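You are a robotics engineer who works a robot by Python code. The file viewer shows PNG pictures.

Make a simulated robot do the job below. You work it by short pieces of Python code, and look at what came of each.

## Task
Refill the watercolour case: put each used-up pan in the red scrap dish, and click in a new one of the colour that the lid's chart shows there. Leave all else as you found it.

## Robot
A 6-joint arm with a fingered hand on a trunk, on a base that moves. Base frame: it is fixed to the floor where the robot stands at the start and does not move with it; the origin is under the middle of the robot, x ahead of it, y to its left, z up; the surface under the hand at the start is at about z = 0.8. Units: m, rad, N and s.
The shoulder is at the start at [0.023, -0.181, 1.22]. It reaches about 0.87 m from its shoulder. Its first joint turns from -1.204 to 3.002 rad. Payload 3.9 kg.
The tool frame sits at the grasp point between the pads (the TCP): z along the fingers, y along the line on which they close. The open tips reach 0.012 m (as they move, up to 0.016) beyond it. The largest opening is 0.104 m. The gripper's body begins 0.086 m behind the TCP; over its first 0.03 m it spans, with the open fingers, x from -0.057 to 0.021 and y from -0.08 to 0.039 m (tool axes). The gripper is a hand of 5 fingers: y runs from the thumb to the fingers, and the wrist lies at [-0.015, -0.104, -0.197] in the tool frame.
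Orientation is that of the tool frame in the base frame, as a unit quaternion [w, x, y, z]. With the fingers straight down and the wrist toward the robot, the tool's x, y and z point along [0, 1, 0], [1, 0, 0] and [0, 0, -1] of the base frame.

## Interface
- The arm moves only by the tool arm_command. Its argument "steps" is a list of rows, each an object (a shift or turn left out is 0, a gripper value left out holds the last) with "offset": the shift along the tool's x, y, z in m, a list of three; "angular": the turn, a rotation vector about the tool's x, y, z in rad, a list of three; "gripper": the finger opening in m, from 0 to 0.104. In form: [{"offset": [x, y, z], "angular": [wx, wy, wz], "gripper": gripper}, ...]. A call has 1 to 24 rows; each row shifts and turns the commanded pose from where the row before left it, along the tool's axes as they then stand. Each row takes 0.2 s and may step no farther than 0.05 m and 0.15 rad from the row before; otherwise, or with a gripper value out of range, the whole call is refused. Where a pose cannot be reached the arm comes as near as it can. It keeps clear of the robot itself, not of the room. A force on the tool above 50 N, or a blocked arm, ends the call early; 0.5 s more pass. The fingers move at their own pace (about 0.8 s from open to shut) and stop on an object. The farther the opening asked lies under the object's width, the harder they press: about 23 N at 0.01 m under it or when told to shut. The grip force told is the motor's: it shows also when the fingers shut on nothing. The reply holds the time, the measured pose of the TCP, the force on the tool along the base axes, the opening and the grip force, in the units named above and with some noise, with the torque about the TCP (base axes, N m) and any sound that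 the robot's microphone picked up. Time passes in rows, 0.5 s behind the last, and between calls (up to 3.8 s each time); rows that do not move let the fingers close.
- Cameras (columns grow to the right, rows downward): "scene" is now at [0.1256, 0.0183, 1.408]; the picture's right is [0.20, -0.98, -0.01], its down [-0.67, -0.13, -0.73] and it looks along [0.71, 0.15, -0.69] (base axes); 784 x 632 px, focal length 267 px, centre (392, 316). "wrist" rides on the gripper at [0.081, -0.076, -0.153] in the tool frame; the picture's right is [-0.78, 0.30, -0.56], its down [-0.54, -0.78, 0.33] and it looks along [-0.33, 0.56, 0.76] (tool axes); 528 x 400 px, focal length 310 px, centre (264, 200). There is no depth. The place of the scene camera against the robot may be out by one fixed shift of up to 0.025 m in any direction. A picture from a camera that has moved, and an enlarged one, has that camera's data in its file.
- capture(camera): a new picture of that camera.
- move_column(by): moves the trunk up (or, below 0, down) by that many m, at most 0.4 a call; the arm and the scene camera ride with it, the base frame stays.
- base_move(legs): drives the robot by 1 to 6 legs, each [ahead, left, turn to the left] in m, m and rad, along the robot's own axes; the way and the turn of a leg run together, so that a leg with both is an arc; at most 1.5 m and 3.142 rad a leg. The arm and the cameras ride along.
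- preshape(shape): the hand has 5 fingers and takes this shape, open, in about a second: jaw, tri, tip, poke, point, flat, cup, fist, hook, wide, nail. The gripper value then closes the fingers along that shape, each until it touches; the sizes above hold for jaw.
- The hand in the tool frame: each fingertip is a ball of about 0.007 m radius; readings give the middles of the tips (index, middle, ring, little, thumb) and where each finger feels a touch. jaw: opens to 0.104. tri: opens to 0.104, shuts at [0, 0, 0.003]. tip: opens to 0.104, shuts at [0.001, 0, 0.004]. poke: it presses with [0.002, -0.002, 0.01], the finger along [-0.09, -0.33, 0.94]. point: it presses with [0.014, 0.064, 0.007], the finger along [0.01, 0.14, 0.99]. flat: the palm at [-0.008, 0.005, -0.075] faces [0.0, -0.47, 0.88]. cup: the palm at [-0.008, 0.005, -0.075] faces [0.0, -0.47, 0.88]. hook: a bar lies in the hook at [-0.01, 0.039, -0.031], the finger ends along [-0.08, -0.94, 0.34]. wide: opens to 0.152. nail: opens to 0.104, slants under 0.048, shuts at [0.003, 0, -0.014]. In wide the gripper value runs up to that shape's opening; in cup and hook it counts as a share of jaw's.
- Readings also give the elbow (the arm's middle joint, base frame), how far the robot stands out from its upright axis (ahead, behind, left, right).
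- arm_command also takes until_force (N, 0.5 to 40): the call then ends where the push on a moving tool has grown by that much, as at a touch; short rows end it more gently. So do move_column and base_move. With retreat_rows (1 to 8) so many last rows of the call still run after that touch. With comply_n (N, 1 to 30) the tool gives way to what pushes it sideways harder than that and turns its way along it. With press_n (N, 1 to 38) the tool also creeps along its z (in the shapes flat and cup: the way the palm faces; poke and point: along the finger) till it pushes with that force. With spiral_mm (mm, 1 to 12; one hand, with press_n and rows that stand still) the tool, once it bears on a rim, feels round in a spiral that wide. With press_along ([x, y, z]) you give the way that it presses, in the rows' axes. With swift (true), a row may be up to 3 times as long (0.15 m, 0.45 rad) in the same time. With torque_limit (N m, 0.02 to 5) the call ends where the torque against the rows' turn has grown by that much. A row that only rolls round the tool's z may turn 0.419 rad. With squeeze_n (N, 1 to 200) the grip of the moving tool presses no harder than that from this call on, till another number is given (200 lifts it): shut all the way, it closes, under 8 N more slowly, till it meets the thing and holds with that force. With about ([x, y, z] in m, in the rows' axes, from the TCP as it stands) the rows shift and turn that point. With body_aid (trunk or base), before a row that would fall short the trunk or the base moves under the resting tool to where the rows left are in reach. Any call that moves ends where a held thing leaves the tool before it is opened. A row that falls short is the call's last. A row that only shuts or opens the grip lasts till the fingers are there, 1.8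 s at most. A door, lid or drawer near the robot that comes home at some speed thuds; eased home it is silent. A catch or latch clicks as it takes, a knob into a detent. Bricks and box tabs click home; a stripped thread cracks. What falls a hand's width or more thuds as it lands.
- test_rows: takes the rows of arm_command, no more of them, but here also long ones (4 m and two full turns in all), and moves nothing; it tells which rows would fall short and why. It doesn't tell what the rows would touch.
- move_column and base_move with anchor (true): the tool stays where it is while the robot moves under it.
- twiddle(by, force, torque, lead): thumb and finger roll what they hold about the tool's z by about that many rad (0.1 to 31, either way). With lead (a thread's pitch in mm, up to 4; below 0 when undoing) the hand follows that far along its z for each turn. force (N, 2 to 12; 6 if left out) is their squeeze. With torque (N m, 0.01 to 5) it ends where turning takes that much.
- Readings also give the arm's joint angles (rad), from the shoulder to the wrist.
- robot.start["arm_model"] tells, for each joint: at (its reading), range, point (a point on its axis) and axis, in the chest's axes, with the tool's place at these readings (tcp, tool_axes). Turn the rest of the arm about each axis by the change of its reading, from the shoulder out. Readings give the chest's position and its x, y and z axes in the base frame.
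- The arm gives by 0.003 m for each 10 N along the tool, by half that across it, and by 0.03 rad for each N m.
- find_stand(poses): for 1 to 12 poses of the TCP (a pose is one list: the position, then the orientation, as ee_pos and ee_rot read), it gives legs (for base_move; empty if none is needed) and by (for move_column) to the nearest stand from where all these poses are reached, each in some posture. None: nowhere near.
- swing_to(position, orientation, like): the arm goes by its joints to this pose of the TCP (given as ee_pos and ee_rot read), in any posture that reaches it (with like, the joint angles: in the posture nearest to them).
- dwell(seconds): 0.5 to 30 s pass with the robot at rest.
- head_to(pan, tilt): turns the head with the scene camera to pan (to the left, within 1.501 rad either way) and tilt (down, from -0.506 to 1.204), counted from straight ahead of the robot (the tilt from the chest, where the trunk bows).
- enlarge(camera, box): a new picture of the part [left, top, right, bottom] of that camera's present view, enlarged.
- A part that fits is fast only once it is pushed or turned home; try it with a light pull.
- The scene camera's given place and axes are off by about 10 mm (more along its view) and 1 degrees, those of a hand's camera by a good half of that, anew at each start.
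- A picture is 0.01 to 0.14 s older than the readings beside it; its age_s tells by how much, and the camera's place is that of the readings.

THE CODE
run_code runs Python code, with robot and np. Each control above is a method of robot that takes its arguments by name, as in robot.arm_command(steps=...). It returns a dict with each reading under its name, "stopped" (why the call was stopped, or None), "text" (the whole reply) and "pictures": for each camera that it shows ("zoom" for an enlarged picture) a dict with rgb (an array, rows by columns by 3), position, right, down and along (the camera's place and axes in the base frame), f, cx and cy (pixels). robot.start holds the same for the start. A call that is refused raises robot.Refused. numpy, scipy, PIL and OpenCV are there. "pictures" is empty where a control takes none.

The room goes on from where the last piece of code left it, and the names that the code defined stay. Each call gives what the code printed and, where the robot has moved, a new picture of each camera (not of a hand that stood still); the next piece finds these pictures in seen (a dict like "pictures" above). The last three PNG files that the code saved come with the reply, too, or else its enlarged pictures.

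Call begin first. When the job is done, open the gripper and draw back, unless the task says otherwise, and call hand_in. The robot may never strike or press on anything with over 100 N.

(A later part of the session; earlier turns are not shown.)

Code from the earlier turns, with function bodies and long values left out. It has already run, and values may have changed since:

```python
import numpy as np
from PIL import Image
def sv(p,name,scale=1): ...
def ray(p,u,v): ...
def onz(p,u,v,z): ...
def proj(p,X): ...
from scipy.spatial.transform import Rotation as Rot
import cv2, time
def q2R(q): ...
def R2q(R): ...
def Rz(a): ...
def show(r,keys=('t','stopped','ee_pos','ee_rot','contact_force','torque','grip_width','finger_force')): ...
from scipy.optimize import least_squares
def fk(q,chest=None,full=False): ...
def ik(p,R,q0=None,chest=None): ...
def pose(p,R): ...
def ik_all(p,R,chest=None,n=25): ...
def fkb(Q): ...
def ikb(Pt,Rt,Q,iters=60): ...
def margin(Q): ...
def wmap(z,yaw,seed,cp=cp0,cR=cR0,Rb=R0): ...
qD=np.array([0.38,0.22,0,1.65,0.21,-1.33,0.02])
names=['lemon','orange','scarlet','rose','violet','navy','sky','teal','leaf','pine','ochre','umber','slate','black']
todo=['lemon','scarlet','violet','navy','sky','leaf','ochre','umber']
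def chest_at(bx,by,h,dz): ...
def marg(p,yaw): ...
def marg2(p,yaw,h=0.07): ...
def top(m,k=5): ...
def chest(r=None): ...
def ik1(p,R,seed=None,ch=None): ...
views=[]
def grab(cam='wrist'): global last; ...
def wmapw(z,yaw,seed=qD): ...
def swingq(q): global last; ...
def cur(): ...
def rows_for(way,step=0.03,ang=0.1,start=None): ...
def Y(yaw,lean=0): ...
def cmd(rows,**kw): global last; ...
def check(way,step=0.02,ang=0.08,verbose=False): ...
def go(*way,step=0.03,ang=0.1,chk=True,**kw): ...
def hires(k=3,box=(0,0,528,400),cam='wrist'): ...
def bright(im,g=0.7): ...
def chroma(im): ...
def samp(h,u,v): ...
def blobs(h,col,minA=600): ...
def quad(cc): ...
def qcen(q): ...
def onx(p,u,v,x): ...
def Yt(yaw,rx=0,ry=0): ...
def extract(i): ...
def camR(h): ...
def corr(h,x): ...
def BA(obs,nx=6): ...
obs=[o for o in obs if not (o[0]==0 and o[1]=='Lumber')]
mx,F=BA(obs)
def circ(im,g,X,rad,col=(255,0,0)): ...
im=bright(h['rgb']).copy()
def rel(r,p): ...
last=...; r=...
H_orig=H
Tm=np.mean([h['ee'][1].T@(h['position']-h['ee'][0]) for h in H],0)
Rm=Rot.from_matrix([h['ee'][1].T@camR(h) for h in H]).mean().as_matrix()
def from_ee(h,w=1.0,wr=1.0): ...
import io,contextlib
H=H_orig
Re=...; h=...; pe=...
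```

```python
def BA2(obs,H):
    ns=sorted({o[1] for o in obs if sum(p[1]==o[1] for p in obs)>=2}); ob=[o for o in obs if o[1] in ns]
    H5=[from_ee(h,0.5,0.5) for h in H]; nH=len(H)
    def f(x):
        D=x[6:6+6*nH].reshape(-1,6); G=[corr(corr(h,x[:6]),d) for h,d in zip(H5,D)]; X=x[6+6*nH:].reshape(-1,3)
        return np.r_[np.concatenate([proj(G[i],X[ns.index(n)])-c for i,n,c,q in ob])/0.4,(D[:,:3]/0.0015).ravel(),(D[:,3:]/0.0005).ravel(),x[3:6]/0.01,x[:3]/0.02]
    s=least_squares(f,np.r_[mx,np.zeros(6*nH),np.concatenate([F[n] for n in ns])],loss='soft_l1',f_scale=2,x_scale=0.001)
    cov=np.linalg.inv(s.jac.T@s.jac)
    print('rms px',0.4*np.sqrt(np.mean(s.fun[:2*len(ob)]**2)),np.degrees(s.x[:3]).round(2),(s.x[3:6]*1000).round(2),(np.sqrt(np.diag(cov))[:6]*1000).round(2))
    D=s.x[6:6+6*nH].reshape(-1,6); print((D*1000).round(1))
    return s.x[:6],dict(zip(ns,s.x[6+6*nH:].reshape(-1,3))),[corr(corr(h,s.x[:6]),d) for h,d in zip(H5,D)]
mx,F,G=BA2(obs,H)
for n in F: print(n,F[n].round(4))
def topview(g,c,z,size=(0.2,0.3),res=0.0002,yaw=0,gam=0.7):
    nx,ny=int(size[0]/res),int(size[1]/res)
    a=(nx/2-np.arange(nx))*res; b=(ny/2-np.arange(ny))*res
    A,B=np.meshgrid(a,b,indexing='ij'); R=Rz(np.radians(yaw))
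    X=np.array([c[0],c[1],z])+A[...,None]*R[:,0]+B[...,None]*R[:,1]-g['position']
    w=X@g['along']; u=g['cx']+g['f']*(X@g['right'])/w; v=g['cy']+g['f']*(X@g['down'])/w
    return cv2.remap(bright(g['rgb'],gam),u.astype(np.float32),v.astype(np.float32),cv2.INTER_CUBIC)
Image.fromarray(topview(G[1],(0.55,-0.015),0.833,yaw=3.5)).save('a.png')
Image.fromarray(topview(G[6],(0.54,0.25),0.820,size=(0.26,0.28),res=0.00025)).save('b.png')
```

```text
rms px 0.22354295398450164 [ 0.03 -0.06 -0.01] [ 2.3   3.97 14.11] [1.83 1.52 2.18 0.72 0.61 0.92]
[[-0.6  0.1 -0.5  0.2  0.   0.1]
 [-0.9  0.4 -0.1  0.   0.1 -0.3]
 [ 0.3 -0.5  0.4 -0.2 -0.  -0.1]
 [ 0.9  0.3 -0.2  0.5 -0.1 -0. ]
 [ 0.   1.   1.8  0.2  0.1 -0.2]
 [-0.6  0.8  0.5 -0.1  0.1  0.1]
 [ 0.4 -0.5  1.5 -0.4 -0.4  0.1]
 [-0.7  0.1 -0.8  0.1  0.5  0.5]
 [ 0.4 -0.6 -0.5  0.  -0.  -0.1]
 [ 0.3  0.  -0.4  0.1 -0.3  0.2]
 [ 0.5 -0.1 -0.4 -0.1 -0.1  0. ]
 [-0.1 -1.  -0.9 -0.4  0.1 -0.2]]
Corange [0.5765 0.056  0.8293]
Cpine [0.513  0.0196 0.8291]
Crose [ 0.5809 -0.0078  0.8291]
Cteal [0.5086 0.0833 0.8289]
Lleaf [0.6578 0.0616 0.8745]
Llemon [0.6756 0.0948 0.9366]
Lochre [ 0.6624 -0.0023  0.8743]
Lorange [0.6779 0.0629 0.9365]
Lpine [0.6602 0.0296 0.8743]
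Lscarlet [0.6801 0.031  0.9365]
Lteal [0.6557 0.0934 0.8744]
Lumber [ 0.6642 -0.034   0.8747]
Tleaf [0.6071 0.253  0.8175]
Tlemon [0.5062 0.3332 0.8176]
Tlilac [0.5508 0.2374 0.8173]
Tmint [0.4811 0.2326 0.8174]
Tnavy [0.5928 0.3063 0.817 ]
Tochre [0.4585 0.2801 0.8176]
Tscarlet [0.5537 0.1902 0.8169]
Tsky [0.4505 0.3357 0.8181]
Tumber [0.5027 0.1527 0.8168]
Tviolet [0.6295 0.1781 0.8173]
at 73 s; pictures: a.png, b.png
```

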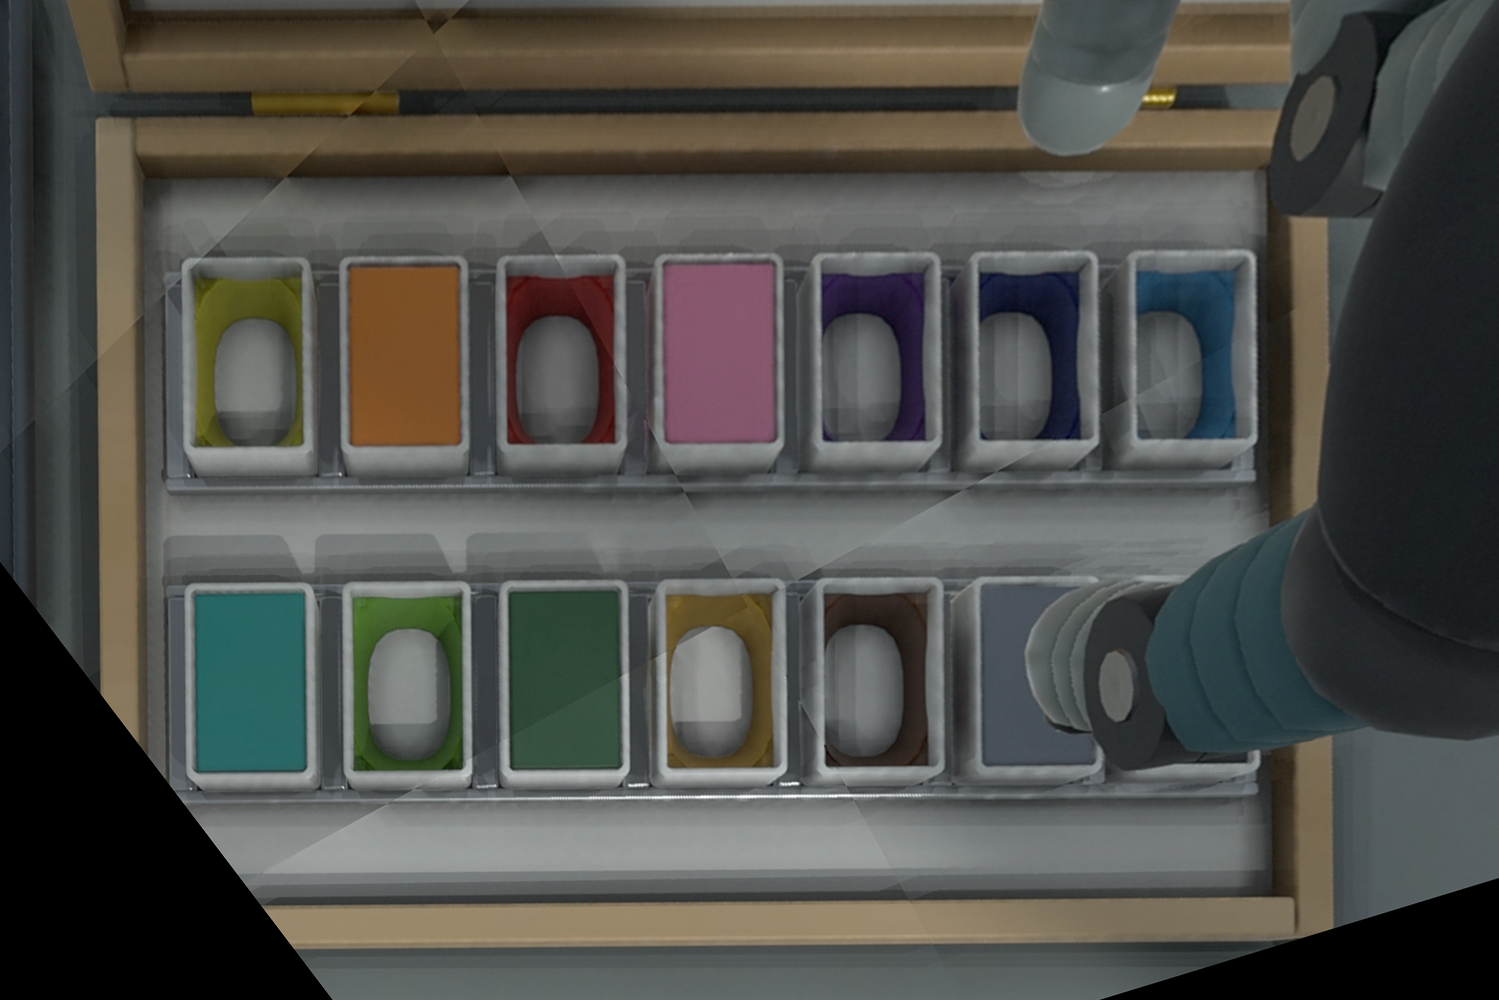

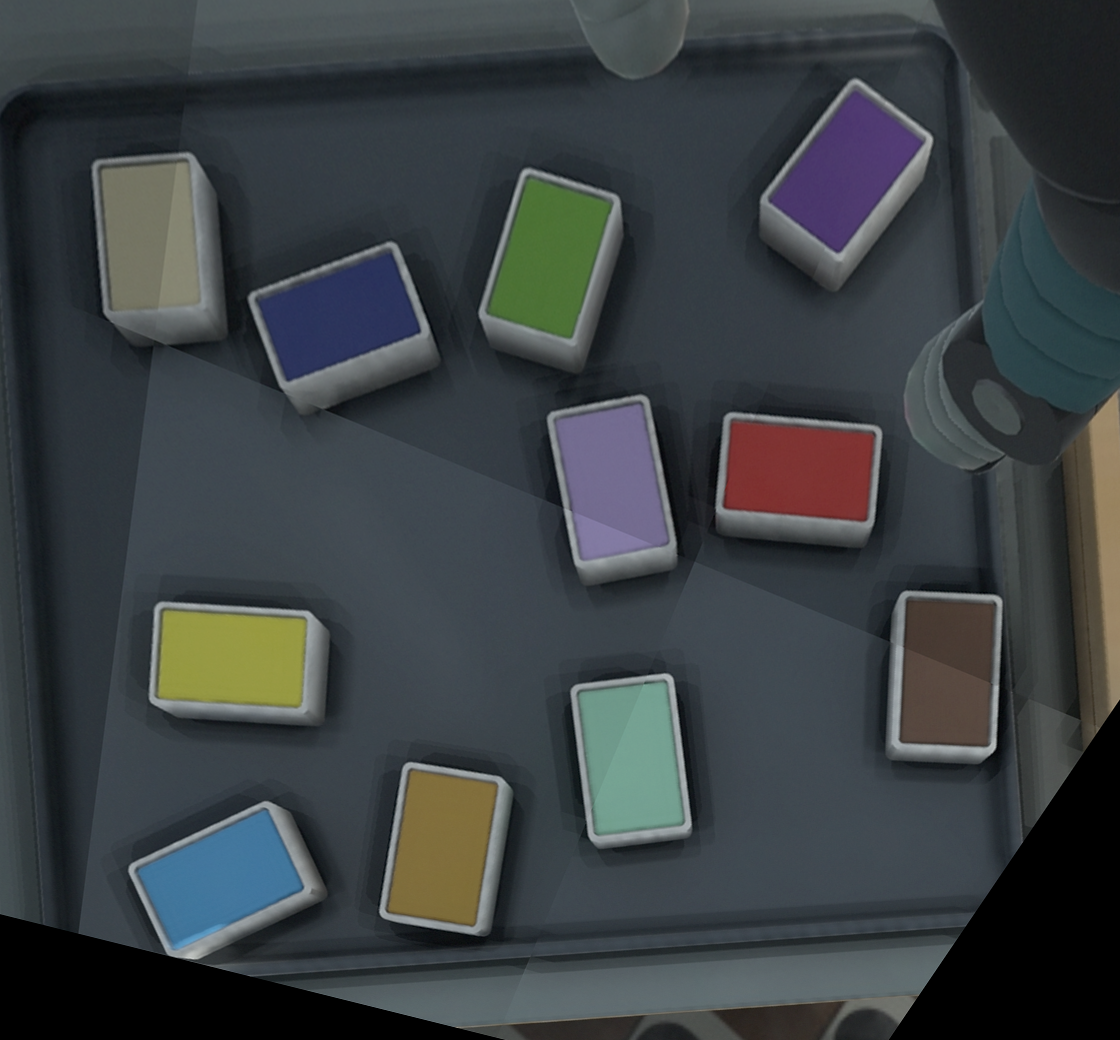

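```python
def slot_local(n):
    i=names.index(n); return np.array([0.033 if i<7 else -0.033,(3-i%7)*0.032,0])
def fc(x): return np.concatenate([(np.array([x[0],x[1],0])+Rz(x[2])@slot_local(n)*x[3]-F['C'+n])[:2] for n in ['orange','rose','teal','pine']])
s=least_squares(fc,[0.55,0,0.07,1]); print(s.x,np.degrees(s.x[2]),(s.fun*1000).round(2))
C0=np.array([s.x[0],s.x[1],0.830]); CY=np.degrees(s.x[2])
slot={n:C0+Rz(np.radians(CY))@slot_local(n) for n in names}
for n in todo: print(n,slot[n].round(4))
def tri(pairs):
    A=np.zeros((3,3));b=np.zeros(3)
    for g,u,v in pairs:
        o,d=ray(g,u,v); M=np.eye(3)-np.outer(d,d); A+=M; b+=M@o
    X=np.linalg.solve(A,b); return X,[round(float(np.linalg.norm(proj(g,X)-[u,v])),1) for g,u,v in pairs]
W0=corr(robot.start['pictures']['wrist'],mx); W1=corr(views[0],mx)
for z in [0.825,0.835]:
    print(z,[onz(W0,u,v,z).round(3).tolist() for u,v in [(168,80),(273,152),(235,232),(114,155)]],[onz(W1,u,v,z).round(3).tolist() for u,v in [(148,120),(241,177),(206,248),(100,187)]])
print('lid top left',tri([(G[0],817,62),(corr(views[2],mx),256,252)]),tri([(G[0],817,62),(corr(views[3],mx),269,224)]))
print('lid top right',tri([(W1,127,66),(corr(views[3],mx),404,380)]))
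print('table back-left',tri([(corr(views[2],mx),188,120),(corr(views[3],mx),127,77)]))
print('dresser corner',tri([(W0,351,107),(W1,311,137)]))
for yw in [-20,4,25]:
    for z in [0.85,0.88]:
        cp,cR=chest(); xs=np.arange(0.74,0.47,-0.03); ys=np.arange(0.0,-0.40,-0.03)
        Gd=np.array([[x,y,z] for x in xs for y in ys])
        Q,e,P=ikb((Gd-cp)@cR,np.tile(cR.T@Y(yw),(len(Gd),1,1)),np.tile(qD,(len(Gd),1)))
        print('yaw',yw,'z',z,'y 0..-0.39; q6*10')
        for x,er,qq in zip(xs,e.reshape(len(xs),-1),Q.reshape(len(xs),-1,7)): print('%.2f'%x,' '.join('  .' if v>1e-3 else '%3d'%(q[5]*10) for v,q in zip(er,qq)))
```

```text
[ 0.54807148 -0.01003565  0.06914629  0.99802719] 3.961790718669867 [ 0.05 -0.06 -0.01  0.06 -0.03  0.02 -0.   -0.01]
lemon [0.5744 0.088  0.83  ]
scarlet [0.5788 0.0242 0.83  ]
violet [ 0.5832 -0.0397  0.83  ]
navy [ 0.5854 -0.0716  0.83  ]
sky [ 0.5876 -0.1035  0.83  ]
leaf [0.5107 0.0515 0.83  ]
ochre [ 0.5152 -0.0123  0.83  ]
umber [ 0.5174 -0.0442  0.83  ]
0.825 [[0.776, -0.165, 0.825], [0.79, -0.369, 0.825], [0.615, -0.362, 0.825], [0.618, -0.173, 0.825]] [[0.774, -0.165, 0.825], [0.789, -0.369, 0.825], [0.617, -0.365, 0.825], [0.617, -0.17, 0.825]]
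0.835 [[0.767, -0.166, 0.835], [0.78, -0.365, 0.835], [0.61, -0.358, 0.835], [0.612, -0.174, 0.835]] [[0.767, -0.166, 0.835], [0.781, -0.366, 0.835], [0.613, -0.362, 0.835], [0.613, -0.171, 0.835]]
lid top left (array([0.69557456, 0.12869511, 0.98361788]), [4.5, 0.9]) (array([0.69344283, 0.12760756, 0.98491636]), [0.8, 0.2])
lid top right (array([ 0.70074367, -0.12616923,  0.98964634]), [2.5, 2.6])
table back-left (array([0.76586376, 0.40139684, 0.85176595]), [0.6, 0.8])
dresser corner (array([ 0.92045556, -0.4472596 ,  0.91200974]), [0.5, 0.5])
yaw -20 z 0.85 y 0..-0.39; q6*10
0.74 -10 -10 -10 -10  -9  -9  -9  -8  -8  -7  -7  -6  -6   .
0.71 -11 -11 -11 -10 -10 -10  -9  -9  -8  -7  -7  -6  -6  -5
0.68 -11 -11 -11 -11 -11 -10 -10  -9  -8  -7  -7  -6  -5  -5
0.65 -12 -12 -12 -11 -11 -10 -10  -9  -8  -7  -6  -5  -4  -4
0.62 -12 -12 -12 -12 -11 -11 -10  -9  -8  -7  -6  -4  -3  -3
0.59 -13 -13 -12 -12 -12 -11 -10  -9  -8  -6   .   .   .   .
0.56 -13 -13 -13 -12 -12 -11 -10  -9  -7   .   .   .   .   .
0.53 -13 -13 -13 -13 -12 -11 -10  -9   .   .   .   .   .   .
0.50 -13 -13 -13 -13 -12 -11 -10  -9   .   .   .   .   .   .
0.47 -13 -13 -13 -13 -12 -11 -10   .   .   .   .   .   .   .
yaw -20 z 0.88 y 0..-0.39; q6*10
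0.74 -11 -11 -11 -11 -10 -10 -10  -9  -9  -8  -7  -7  -6  -6
0.71 -12 -12 -11 -11 -11 -10 -10  -9  -9  -8  -7  -7  -6  -6
0.68 -12 -12 -12 -12 -11 -11 -10  -9  -9  -8  -7  -6  -5  -4
0.65 -13 -13 -13 -12 -12 -11 -10  -9  -8  -7  -5   .   .  -2
0.62 -13 -13 -13 -13 -12 -11 -10  -9  -7   .   .   .   .   .
0.59 -14 -14 -13 -13 -12 -11 -10  -8   .   .   .   .   .   .
0.56 -14 -14 -14 -13 -12 -11 -10   .   .   .   .   .   .   .
0.53 -14 -14 -14 -13 -13 -11   .   .   .   .   .   .   .   .
0.50 -14 -14 -14 -14 -13 -12   .   .   .   .   .   .   .   .
0.47 -14 -14 -14 -14 -13 -12   .   .   .   .   .   .   .   .
yaw 4 z 0.85 y 0..-0.39; q6*10
0.74  -9  -8  -8  -8  -8  -7  -7  -7  -6  -6  -6  -6   .   .
0.71  -9  -9  -9  -9  -8  -8  -7  -7  -6  -6  -5  -5  -5   .
0.68 -10 -10  -9  -9  -8  -8  -7  -6  -5  -5  -4  -4  -4  -4
0.65 -10 -10 -10  -9  -8  -8  -7  -6  -5  -4  -3  -2  -2  -2
0.62 -11 -10 -10  -9  -8  -7  -6  -5  -4  -2  -1   0   0   0
0.59 -11 -10 -10  -9  -8  -7  -6  -4  -3   .   .   .   .   .
0.56 -11 -11 -10  -9  -8  -7  -6   .   .   .   .   .   .   .
0.53 -11 -11 -10  -9  -8  -7  -5   .   .   .   .   .   .   .
0.50 -11 -11 -10  -9  -8  -7   .   .   .   .   .   .   .   .
0.47 -11 -11 -10 -10  -8  -7   .   .   .   .   .   .   .   .
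yaw 4 z 0.88 y 0..-0.39; q6*10
0.74 -10  -9  -9  -9  -9  -8  -8  -7  -7  -6  -6  -6  -7   .
0.71 -10 -10 -10  -9  -9  -8  -8  -7  -6  -6  -5  -5  -5  -6
0.68 -11 -10 -10  -9  -9  -8  -7  -6  -5  -4  -3  -3  -3  -3
0.65 -11 -11 -10 -10  -9  -8  -7  -5  -4  -2   0   0   0   0
0.62 -11 -11 -10 -10  -9  -7  -6   .   .   .   .   .   .   .
0.59 -12 -11 -11 -10  -8  -7   .   .   .   .   .   .   .   .
0.56 -12 -11 -11 -10  -8   .   .   .   .   .   .   .   .   .
0.53 -12 -12 -11 -10  -8   .   .   .   .   .   .   .   .   .
0.50 -12 -12 -11 -10  -8   .   .   .   .   .   .   .   .   .
0.47 -12 -12 -11 -10  -8   .   .   .   .   .   .   .   .   .
yaw 25 z 0.85 y 0..-0.39; q6*10
0.74  -8  -8  -8  -8  -8  -7  -7  -7  -7   .   .   .   .   .
0.71  -9  -8  -8  -8  -7  -7  -7  -6  -6  -6  -7   .   .   .
0.68  -9  -9  -8  -8  -7  -6  -6  -5  -5  -5  -5  -6   .   .
0.65  -9  -9  -8  -7  -7  -6  -5  -4  -3  -3  -3  -4   .   .
0.62  -9  -9  -8  -7  -6  -5  -4  -3  -1   0  -1   .   .   .
0.59  -9  -9  -8  -7  -6  -4  -3  -1   .   .   .   .   .   5
0.56 -10  -9  -8  -7  -5  -3  -1   .   .   .   .   .   .   .
0.53 -10  -9  -8  -6  -5  -3   .   .   .   .   .   .   .   .
0.50 -10  -9  -8  -6  -5   .   .   .   .   .   .   .   .   .
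0.47 -10  -9  -8  -6  -5   .   .   .   .   .   .   .   .   .
yaw 25 z 0.88 y 0..-0.39; q6*10
0.74  -9  -9  -9  -8  -8  -8  -8  -7  -7  -8  -8   .   .   .
0.71  -9  -9  -9  -8  -8  -7  -7  -6  -6  -6  -6  -7   .   .
0.68 -10  -9  -9  -8  -7  -6  -6  -5  -4  -4   .   .   .   .
0.65 -10  -9  -9  -8  -7  -5  -4  -3  -1   0   .   .   .   .
0.62 -10  -9  -8  -7  -6  -4  -2   0   .   .   .   .   3   .
0.59 -10  -9  -8  -7  -5  -2   .   .   .   .   .   .   .   .
0.56 -10  -9  -8  -6  -4   .   .   .   .   .   .   .   .   .
0.53 -10  -9  -8  -6   .   .   .   .   .   .   .   .   .   .
0.50 -10  -9  -8  -5   .   .   .   .   .   .   .   .   .   .
0.47 -11  -9  -8   .   .   .   .   .   .   .   .   .   .   .
at 73 s; pictures: none, as the robot has not moved
```

```python
def grip(g,n=1,**kw): return cmd([{'gripper':g}]+[{}]*(n-1),**kw)
def fine(p,R,tol=0.0012,n=2):
    for i in range(n):
        a,B=cur()
        if np.linalg.norm(a-p)<tol and np.linalg.norm(Rot.from_matrix(B@R.T).as_rotvec())<0.006: break
        cmd(rows_for([(p,R)])+[{}])
def view(k=3,box=(88,100,440,366.7)):
    h=hires(k,box); return corr(from_ee(h,0.5,0.5),mx)
PL,PW,PH=0.040,0.026,0.013
def rect(c,R,L=PL,W=PW): return [np.array(c)+R@np.array([a*L/2,b*W/2,0]) for a,b in [(1,1),(1,-1),(-1,-1),(-1,1)]]
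def poly(im,g,P,col=(0,255,0)):
    cv2.polylines(im,[np.array([proj(g,X)*16 for X in P]).round().astype(np.int32)],True,col,1,cv2.LINE_AA,4)
def overlay(g,name='a.png',ns=(),tips=True,extra=()):
    im=bright(g['rgb']).copy(); pe,Re=g['ee']
    for n in ns: poly(im,g,rect(slot[n],Rz(np.radians(CY))))
    for P in extra: poly(im,g,P,(255,255,0))
    if tips:
        for t in g['tips'][[0,4]]: circ(im,g,pe+Re@t,0.007)
    Image.fromarray(im).save(name)
RC=Y(CY)
grip(0.053)
go((slot['leaf']+[0,0,0.04],RC)); go((slot['leaf']+[0,0,0.016],RC),step=0.01); fine(slot['leaf']+[0,0,0.016],RC)
print(last['text']); g=view(); overlay(g,ns=names)
```

```text
off by [ 2.5  1.  -0.9] mm [-0.2 -0.4 -0.2]
t: 76.6
ee_pos: [0.5106, 0.0508, 0.8456]
ee_rot: [0.005, 0.684, 0.73, -0.002]
contact_force: [-0.1, -0.8, 0.8]
torque: [0.0, 0.02, -0.03]
grip_width: 0.0524
finger_force: 0.1
shape: tip
fingertips: [[0.0005, 0.0341, 0.0035], [-0.0092, -0.0033, -0.0467], [-0.025, -0.0067, -0.0549], [-0.0371, -0.008, -0.062], [-0.0002, -0.0347, 0.0034]]
joint angles: [-0.127, 0.124, 0.0, 1.84, -0.295, -1.204, 0.709]
elbow: [0.1394, -0.1225, 1.0067]
joints allow a turn about the tool's z of: [1.571, -2.618]
trunk travel left (down, up): [-0.44, 0.017]
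robot x, y, heading: [0.0003, 0.0509, 0.691]
stands out: [0.444, 0.314, 0.285, 0.389]
chest position: [-0.0206, 0.0277, 1.3349]
chest axes: [[0.7678, 0.6407, -0.0012], [-0.6407, 0.7678, 0.0025], [0.0025, -0.0012, 1.0]]
head pan, tilt: [-0.651, 0.901]
at 77 s; pictures: scene, wrist, a.png
```

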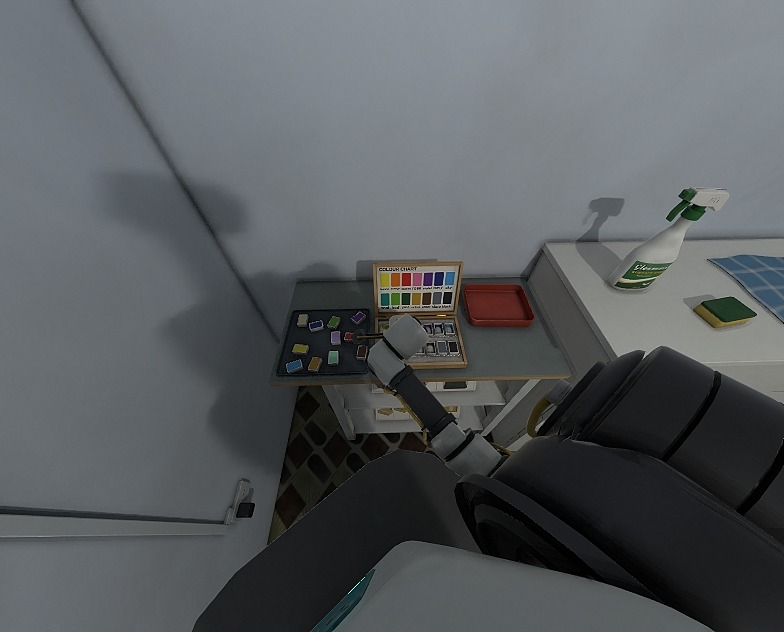

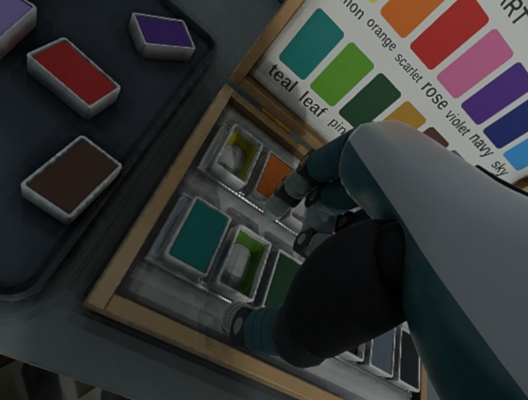

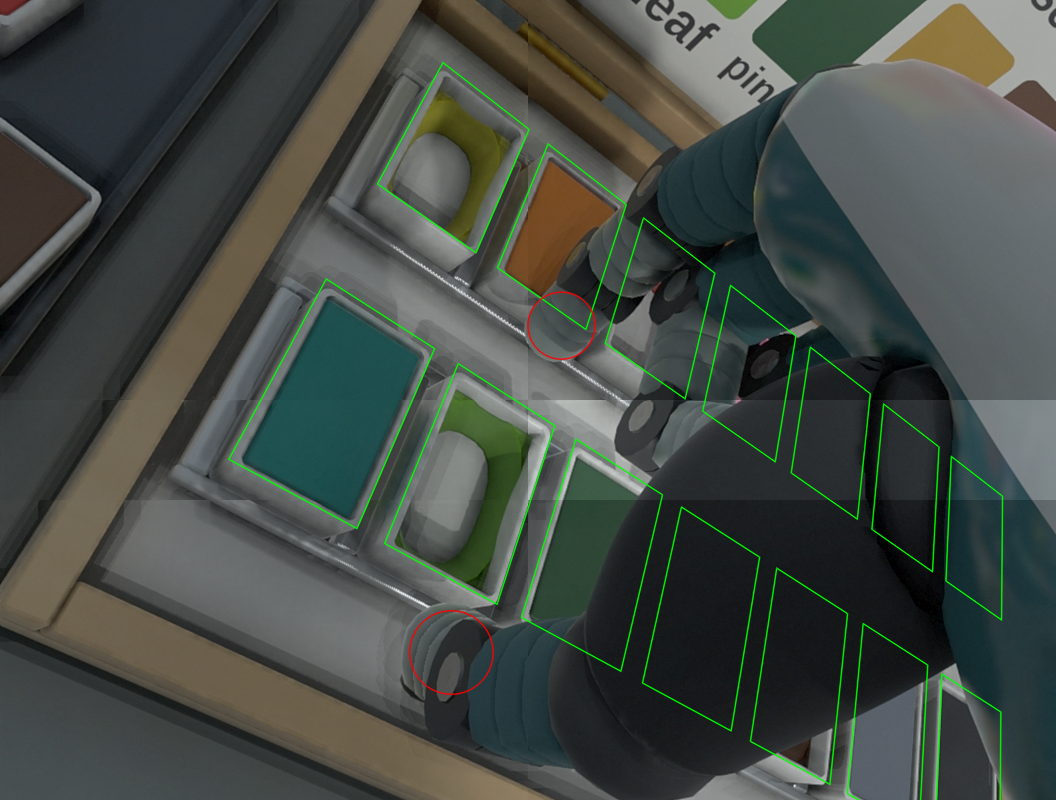

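```python
r=go((slot['leaf']+[0,0,-0.001],RC),step=0.004,until_force=3); print(r['text'])
g=view(); overlay(g,ns=['leaf','teal'])
```

```text
t: 78.2
ee_pos: [0.5105, 0.0525, 0.8296]
ee_rot: [0.001, 0.68, 0.733, 0.002]
contact_force: [0.1, 1.0, 0.0]
torque: [-0.01, 0.0, 0.02]
grip_width: 0.0524
finger_force: 0.2
shape: tip
fingertips: [[0.0005, 0.0341, 0.0035], [-0.0092, -0.0033, -0.0467], [-0.025, -0.0067, -0.0549], [-0.0371, -0.008, -0.062], [-0.0002, -0.0347, 0.0034]]
joint angles: [-0.133, 0.122, 0.0, 1.791, -0.291, -1.145, 0.721]
elbow: [0.1396, -0.1228, 1.006]
joints allow a turn about the tool's z of: [1.745, -2.618]
trunk travel left (down, up): [-0.44, 0.017]
robot x, y, heading: [0.0003, 0.0509, 0.691]
stands out: [0.445, 0.314, 0.285, 0.389]
chest position: [-0.0206, 0.0278, 1.3349]
chest axes: [[0.7678, 0.6407, -0.0012], [-0.6407, 0.7678, 0.0024], [0.0025, -0.0011, 1.0]]
head pan, tilt: [-0.651, 0.901]
at 78 s; pictures: scene, wrist, a.png
```

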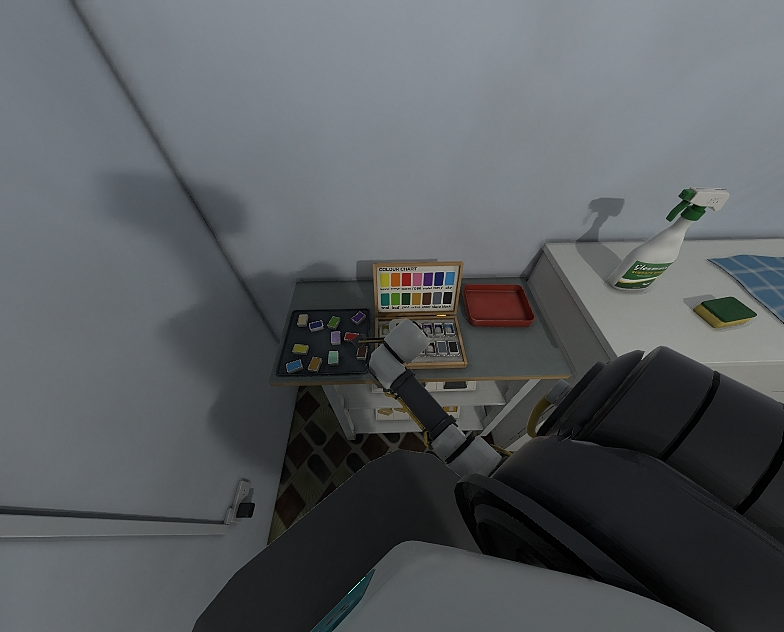

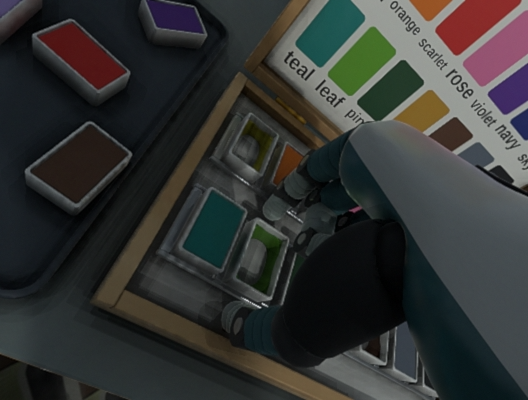

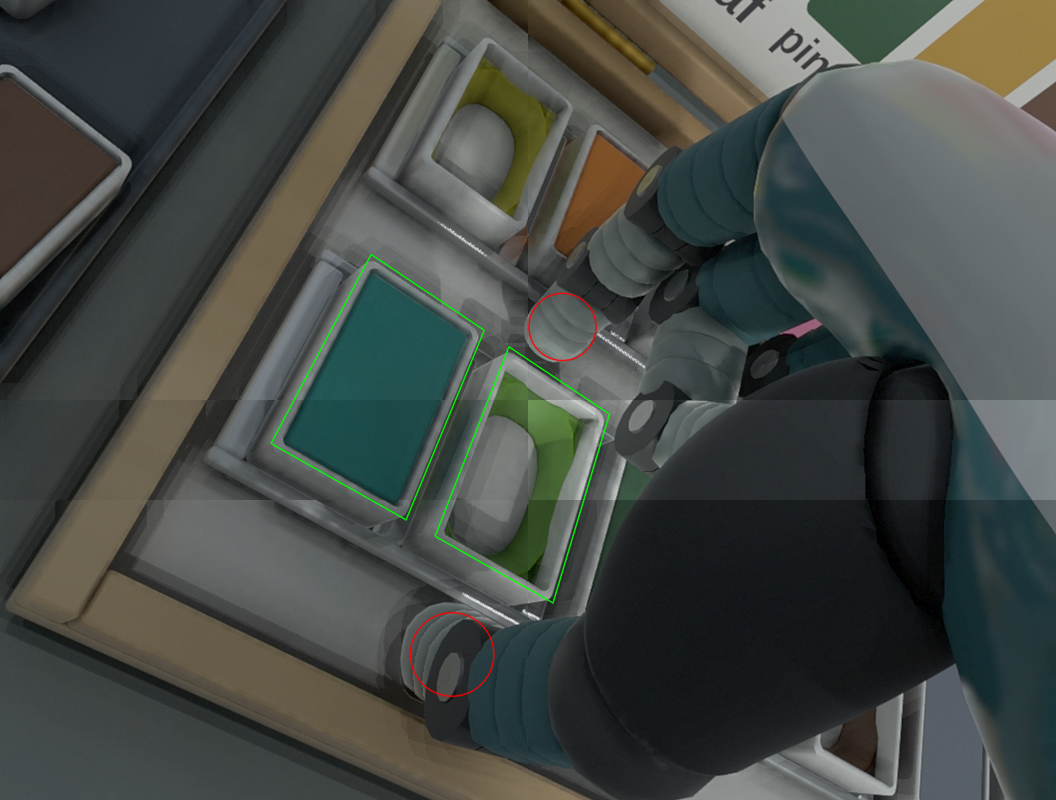

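```python
r=cmd([{'gripper':0.028},{},{}],squeeze_n=12); print(r['text'])
g=view(); overlay(g,ns=['leaf','teal'])
```

```text
t: 79.7
ee_pos: [0.51, 0.0526, 0.8294]
ee_rot: [0.001, 0.68, 0.733, 0.002]
contact_force: [0.6, 0.2, -0.1]
mean force: [0.07, -0.12, 0.33]
torque: [-0.02, 0.02, 0.03]
grip_width: 0.0352
finger_force: 11.6
shape: tip
fingertips: [[0.0002, 0.0249, 0.0036], [-0.009, -0.0034, -0.0565], [-0.0255, -0.0064, -0.0623], [-0.0366, -0.0076, -0.069], [0.0001, -0.025, 0.003]]
touch: [[0.0003, 0.021, 0.0037], -, -, -, [0.0003, -0.0191, 0.0029]]
joint angles: [-0.134, 0.12, 0.0, 1.792, -0.293, -1.143, 0.723]
elbow: [0.1384, -0.1208, 1.0048]
joints allow a turn about the tool's z of: [1.745, -2.618]
trunk travel left (down, up): [-0.44, 0.017]
robot x, y, heading: [0.0003, 0.0509, 0.691]
stands out: [0.44, 0.314, 0.285, 0.388]
chest position: [-0.0206, 0.0277, 1.3349]
chest axes: [[0.7678, 0.6407, -0.0012], [-0.6407, 0.7678, 0.0024], [0.0025, -0.0011, 1.0]]
head pan, tilt: [-0.651, 0.901]
at 80 s; pictures: scene, wrist, a.png
```

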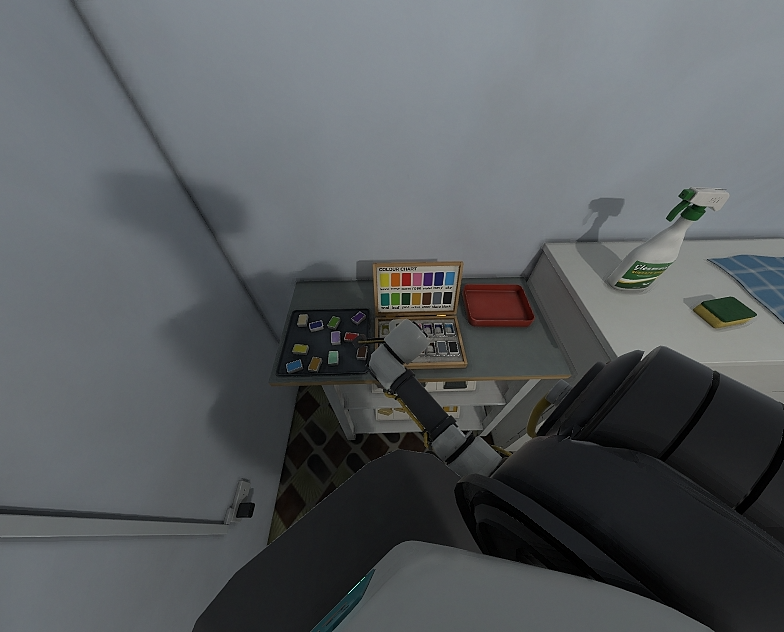

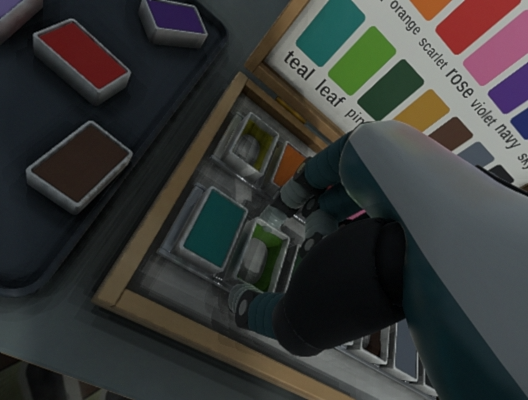

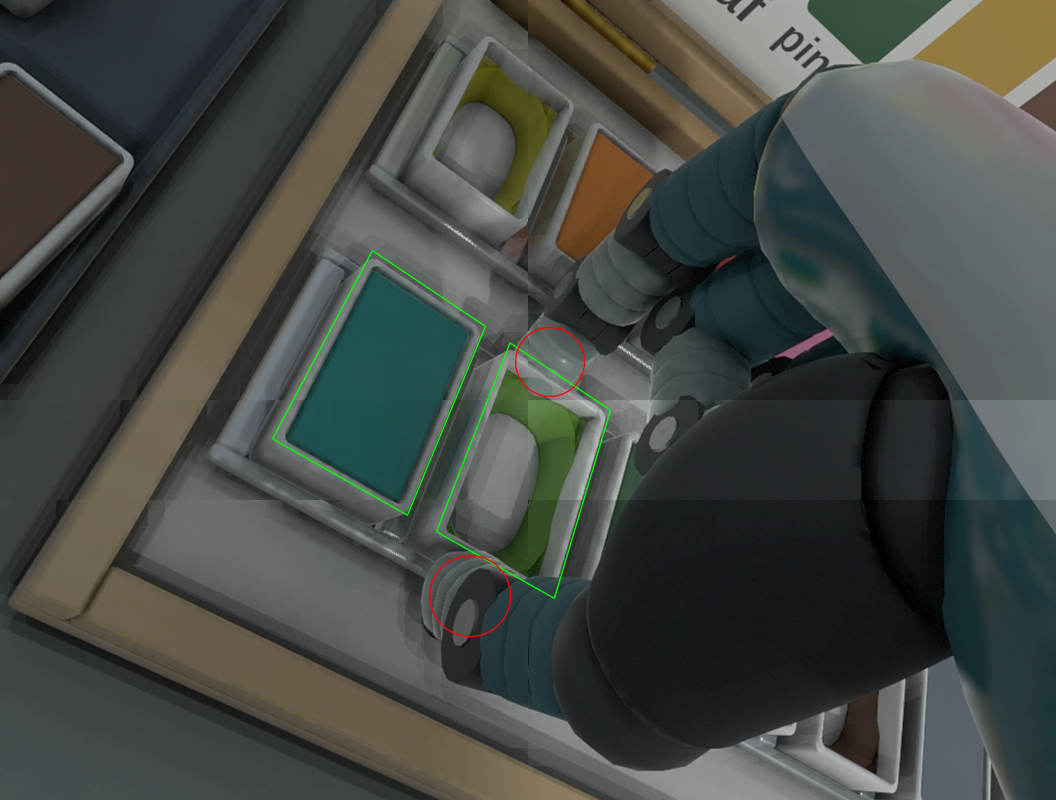

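```python
def line(r): 
    t=r['text']; ex=[l for l in t.splitlines() if l.startswith(('sound','heard','touch')) or 'click' in l or 'thud' in l]
    print(r['t'],r['ee_pos'],'F',r.get('mean force',r['contact_force']),'w',r['grip_width'],r['finger_force'],ex)
for i in range(5):
    r=cmd([{'offset':[0,0,-0.002]},{},{},{}]); line(r)
    if r['mean force'][2]<-9: break
print(r['text'])
g=view(); overlay(g,ns=['leaf','teal'])
```

```text
80.7 [0.5101, 0.0527, 0.8297] F [-0.86, -0.14, -2.87] w 0.0352 12.3 ['touch: [[-0.0003, 0.0212, 0.0047], -, -, -, [0.0, -0.0191, 0.0036]]']
81.6 [0.5093, 0.0538, 0.834] F [-0.38, 0.08, -0.16] w 0.0352 12.0 ['touch: [[0.0003, 0.0212, 0.0039], -, -, -, [-0.0004, -0.0193, 0.0031]]', 'heard: pop']
82.5 [0.5102, 0.0522, 0.8353] F [-0.18, 0.13, -0.12] w 0.0352 11.8 ['touch: [[-0.0002, 0.0214, 0.0042], -, -, -, [0.0001, -0.0194, 0.0037]]']
83.4 [0.5099, 0.0522, 0.8379] F [0.12, -0.59, -0.15] w 0.0352 12.2 ['touch: [[0.0007, 0.0209, 0.0033], -, -, -, [-0.0004, -0.019, 0.0037]]']
84.3 [0.5111, 0.0527, 0.8397] F [-0.09, -0.09, 0.35] w 0.0352 12.3 ['touch: [[-0.0001, 0.021, 0.0045], -, -, -, [-0.0002, -0.0191, 0.0038]]']
t: 84.3
ee_pos: [0.5111, 0.0527, 0.8397]
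ee_rot: [0.001, 0.68, 0.733, 0.002]
contact_force: [-0.3, 0.3, -0.3]
mean force: [-0.09, -0.09, 0.35]
torque: [-0.04, -0.02, -0.02]
grip_width: 0.0352
finger_force: 12.3
shape: tip
fingertips: [[0.0002, 0.0249, 0.0036], [-0.0092, -0.0025, -0.0576], [-0.0247, -0.005, -0.0654], [-0.0374, -0.0054, -0.0707], [0.0001, -0.025, 0.003]]
touch: [[-0.0001, 0.021, 0.0045], -, -, -, [-0.0002, -0.0191, 0.0038]]
joint angles: [-0.131, 0.126, 0.0, 1.822, -0.284, -1.176, 0.712]
elbow: [0.1392, -0.1238, 1.0063]
joints allow a turn about the tool's z of: [1.745, -2.618]
trunk travel left (down, up): [-0.44, 0.017]
robot x, y, heading: [0.0003, 0.0509, 0.691]
stands out: [0.441, 0.314, 0.285, 0.389]
chest position: [-0.0206, 0.0278, 1.3349]
chest axes: [[0.7678, 0.6407, -0.0012], [-0.6407, 0.7678, 0.0024], [0.0025, -0.0011, 1.0]]
head pan, tilt: [-0.651, 0.901]
at 84 s; pictures: scene, wrist, a.png
```

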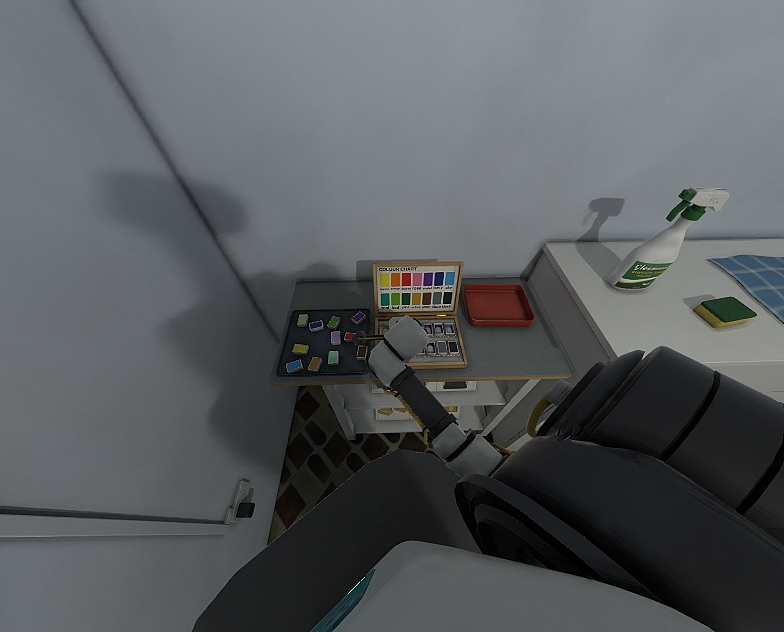

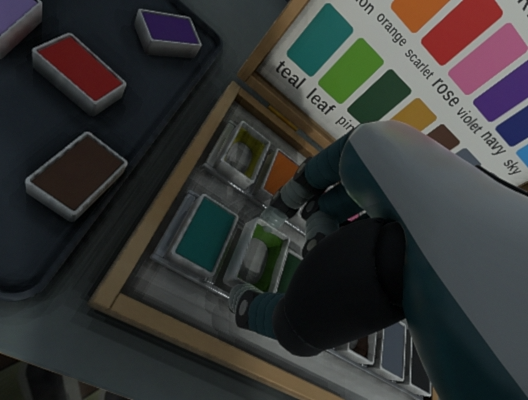

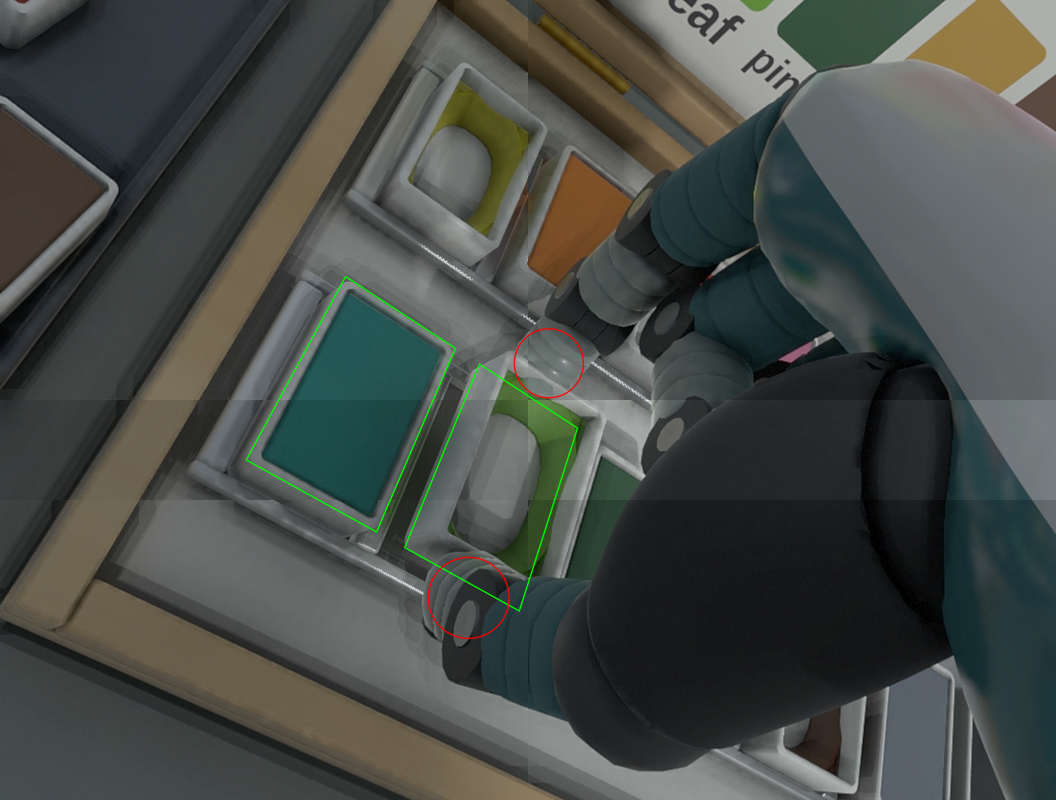

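```python
cmd([{'offset':[0,0,-0.012]},{'offset':[0,0,-0.014]}])
go((slot['leaf']+[0.005,-0.05,0.036],RC)); line(last)
g=view(6,(120,170,296,303.3)); overlay(g,'a.png',ns=['teal','pine'],tips=False); gs1=g
Image.fromarray(topview(g,slot['leaf'],0.820,size=(0.07,0.09),res=0.0001,yaw=CY)).save('b.png')
```

```text
off by [-0.1  3.7  1. ] mm [ 0.2  0.3 -0.2]
85.9 [0.5156, 0.0052, 0.867] F [-0.8, -0.1, -0.3] w 0.0352 12.5 ['touch: [[-0.0002, 0.0208, 0.0043], -, -, -, [-0.0004, -0.0187, 0.0025]]']
at 86 s; pictures: scene, wrist, a.png, b.png
```

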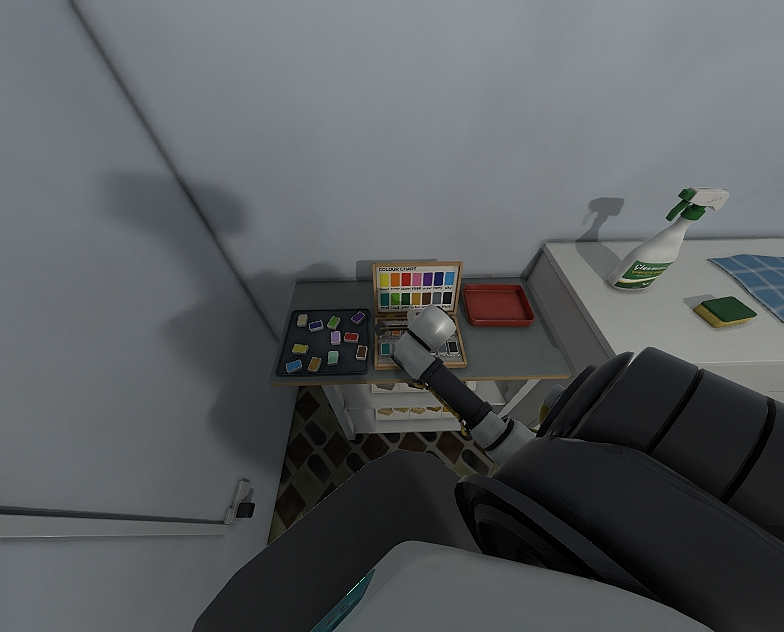

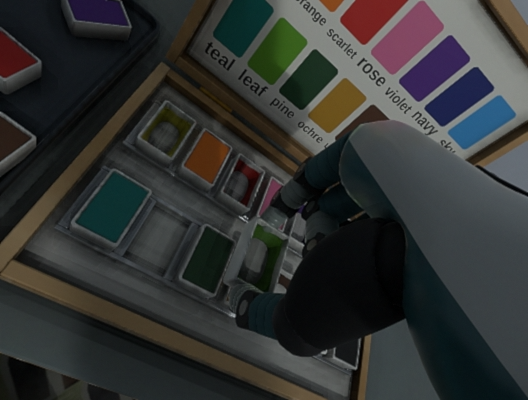

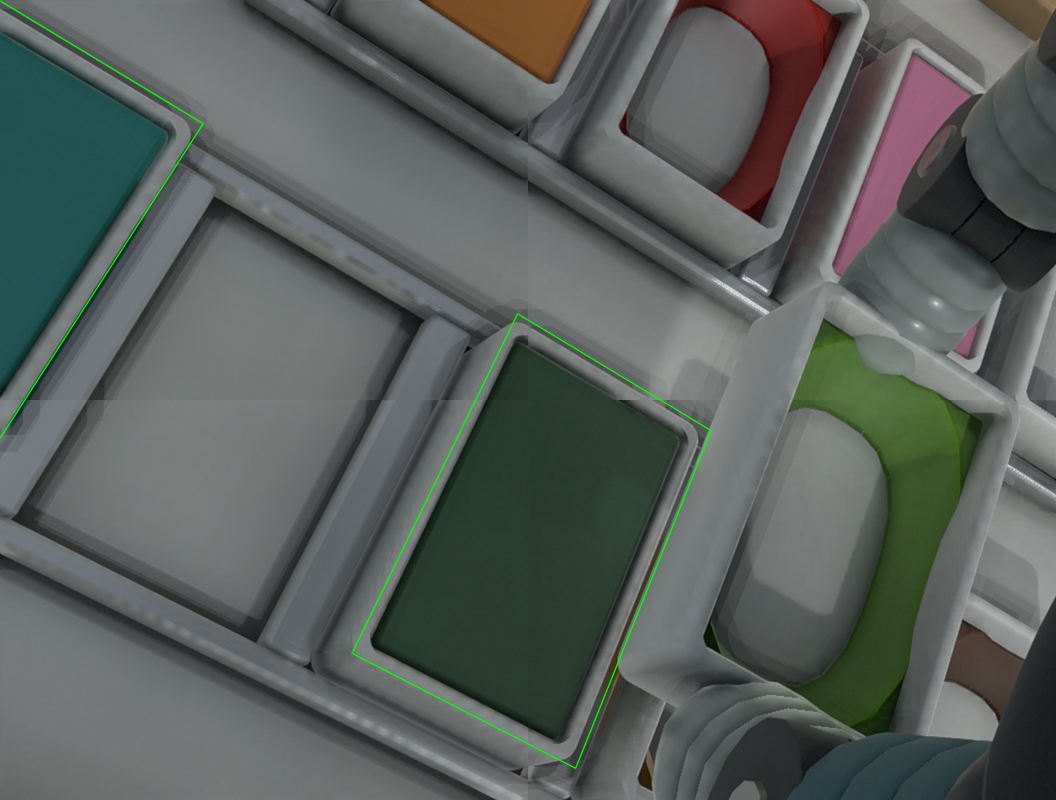

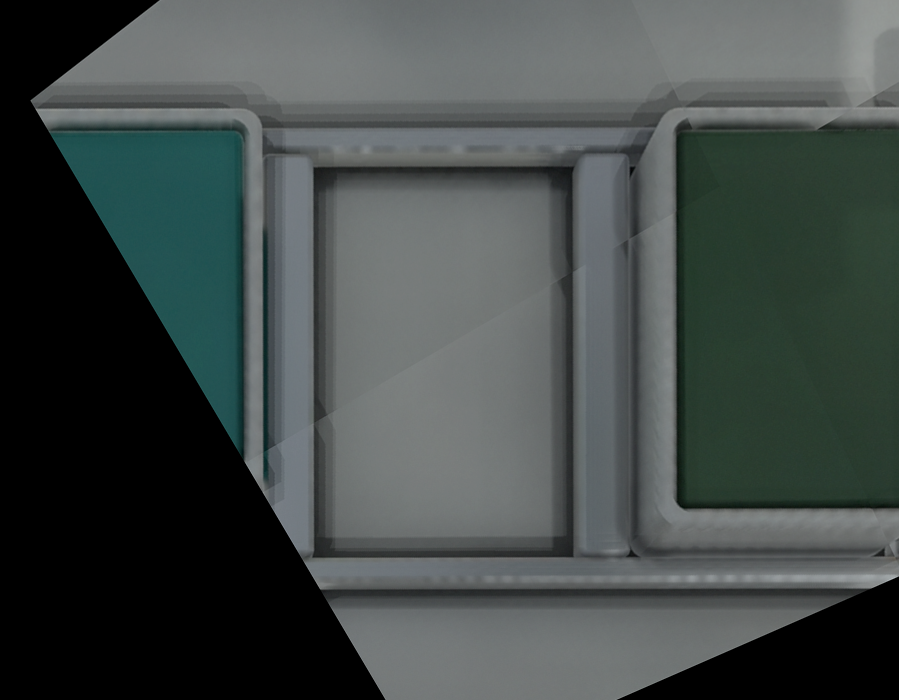

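```python
ZC=0.863
way=[((0.56,-0.15,ZC),Y(-8)),((0.62,-0.215,ZC),Y(-12)),((0.67,-0.29,ZC),Y(-12))]
check(way,verbose=True); print(robot.test_rows(steps=rows_for(way))['text'])
r=go(*way,step=0.025); print(r['text'])
gd=view(2,(0,0,528,400)); overlay(gd,'a.png')
```

```text
check True margin 0.54 dq 0.1 [-0.45  1.11  0.    1.34  0.53 -0.61  1.16]
every row is in reach
fingertips at the last pose, as now bent (base frame): [[0.696, -0.297, 0.86], [0.667, -0.3, 0.922], [0.661, -0.315, 0.929], [0.659, -0.327, 0.935], [0.647, -0.286, 0.861]]
  off by [ 1.5 -1.   1.5] mm [ 0.1 -0.1  0.2]
t: 90.0
ee_pos: [0.6715, -0.291, 0.8645]
ee_rot: [0.0, 0.776, 0.631, 0.001]
contact_force: [-0.5, -0.3, 0.2]
torque: [-0.02, 0.03, 0.03]
grip_width: 0.0352
finger_force: 11.9
shape: tip
fingertips: [[0.0002, 0.0249, 0.0036], [-0.0092, -0.0025, -0.0576], [-0.0247, -0.005, -0.0654], [-0.0374, -0.0054, -0.0707], [0.0001, -0.025, 0.003]]
touch: [[-0.0004, 0.0206, 0.0047], -, -, -, [0.0008, -0.0195, 0.0032]]
joint angles: [-0.504, 1.147, 0.0, 1.367, 0.513, -0.593, 1.227]
elbow: [0.2877, -0.3405, 1.2064]
joints allow a turn about the tool's z of: [1.571, -0.349]
trunk travel left (down, up): [-0.44, 0.017]
robot x, y, heading: [0.0003, 0.0509, 0.691]
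stands out: [0.337, 0.314, 0.285, 0.749]
chest position: [-0.0179, 0.0258, 1.3361]
chest axes: [[0.7678, 0.6407, -0.0008], [-0.6407, 0.7678, 0.0046], [0.0036, -0.003, 1.0]]
head pan, tilt: [-0.651, 0.901]
at 90 s; pictures: scene, wrist, a.png
```

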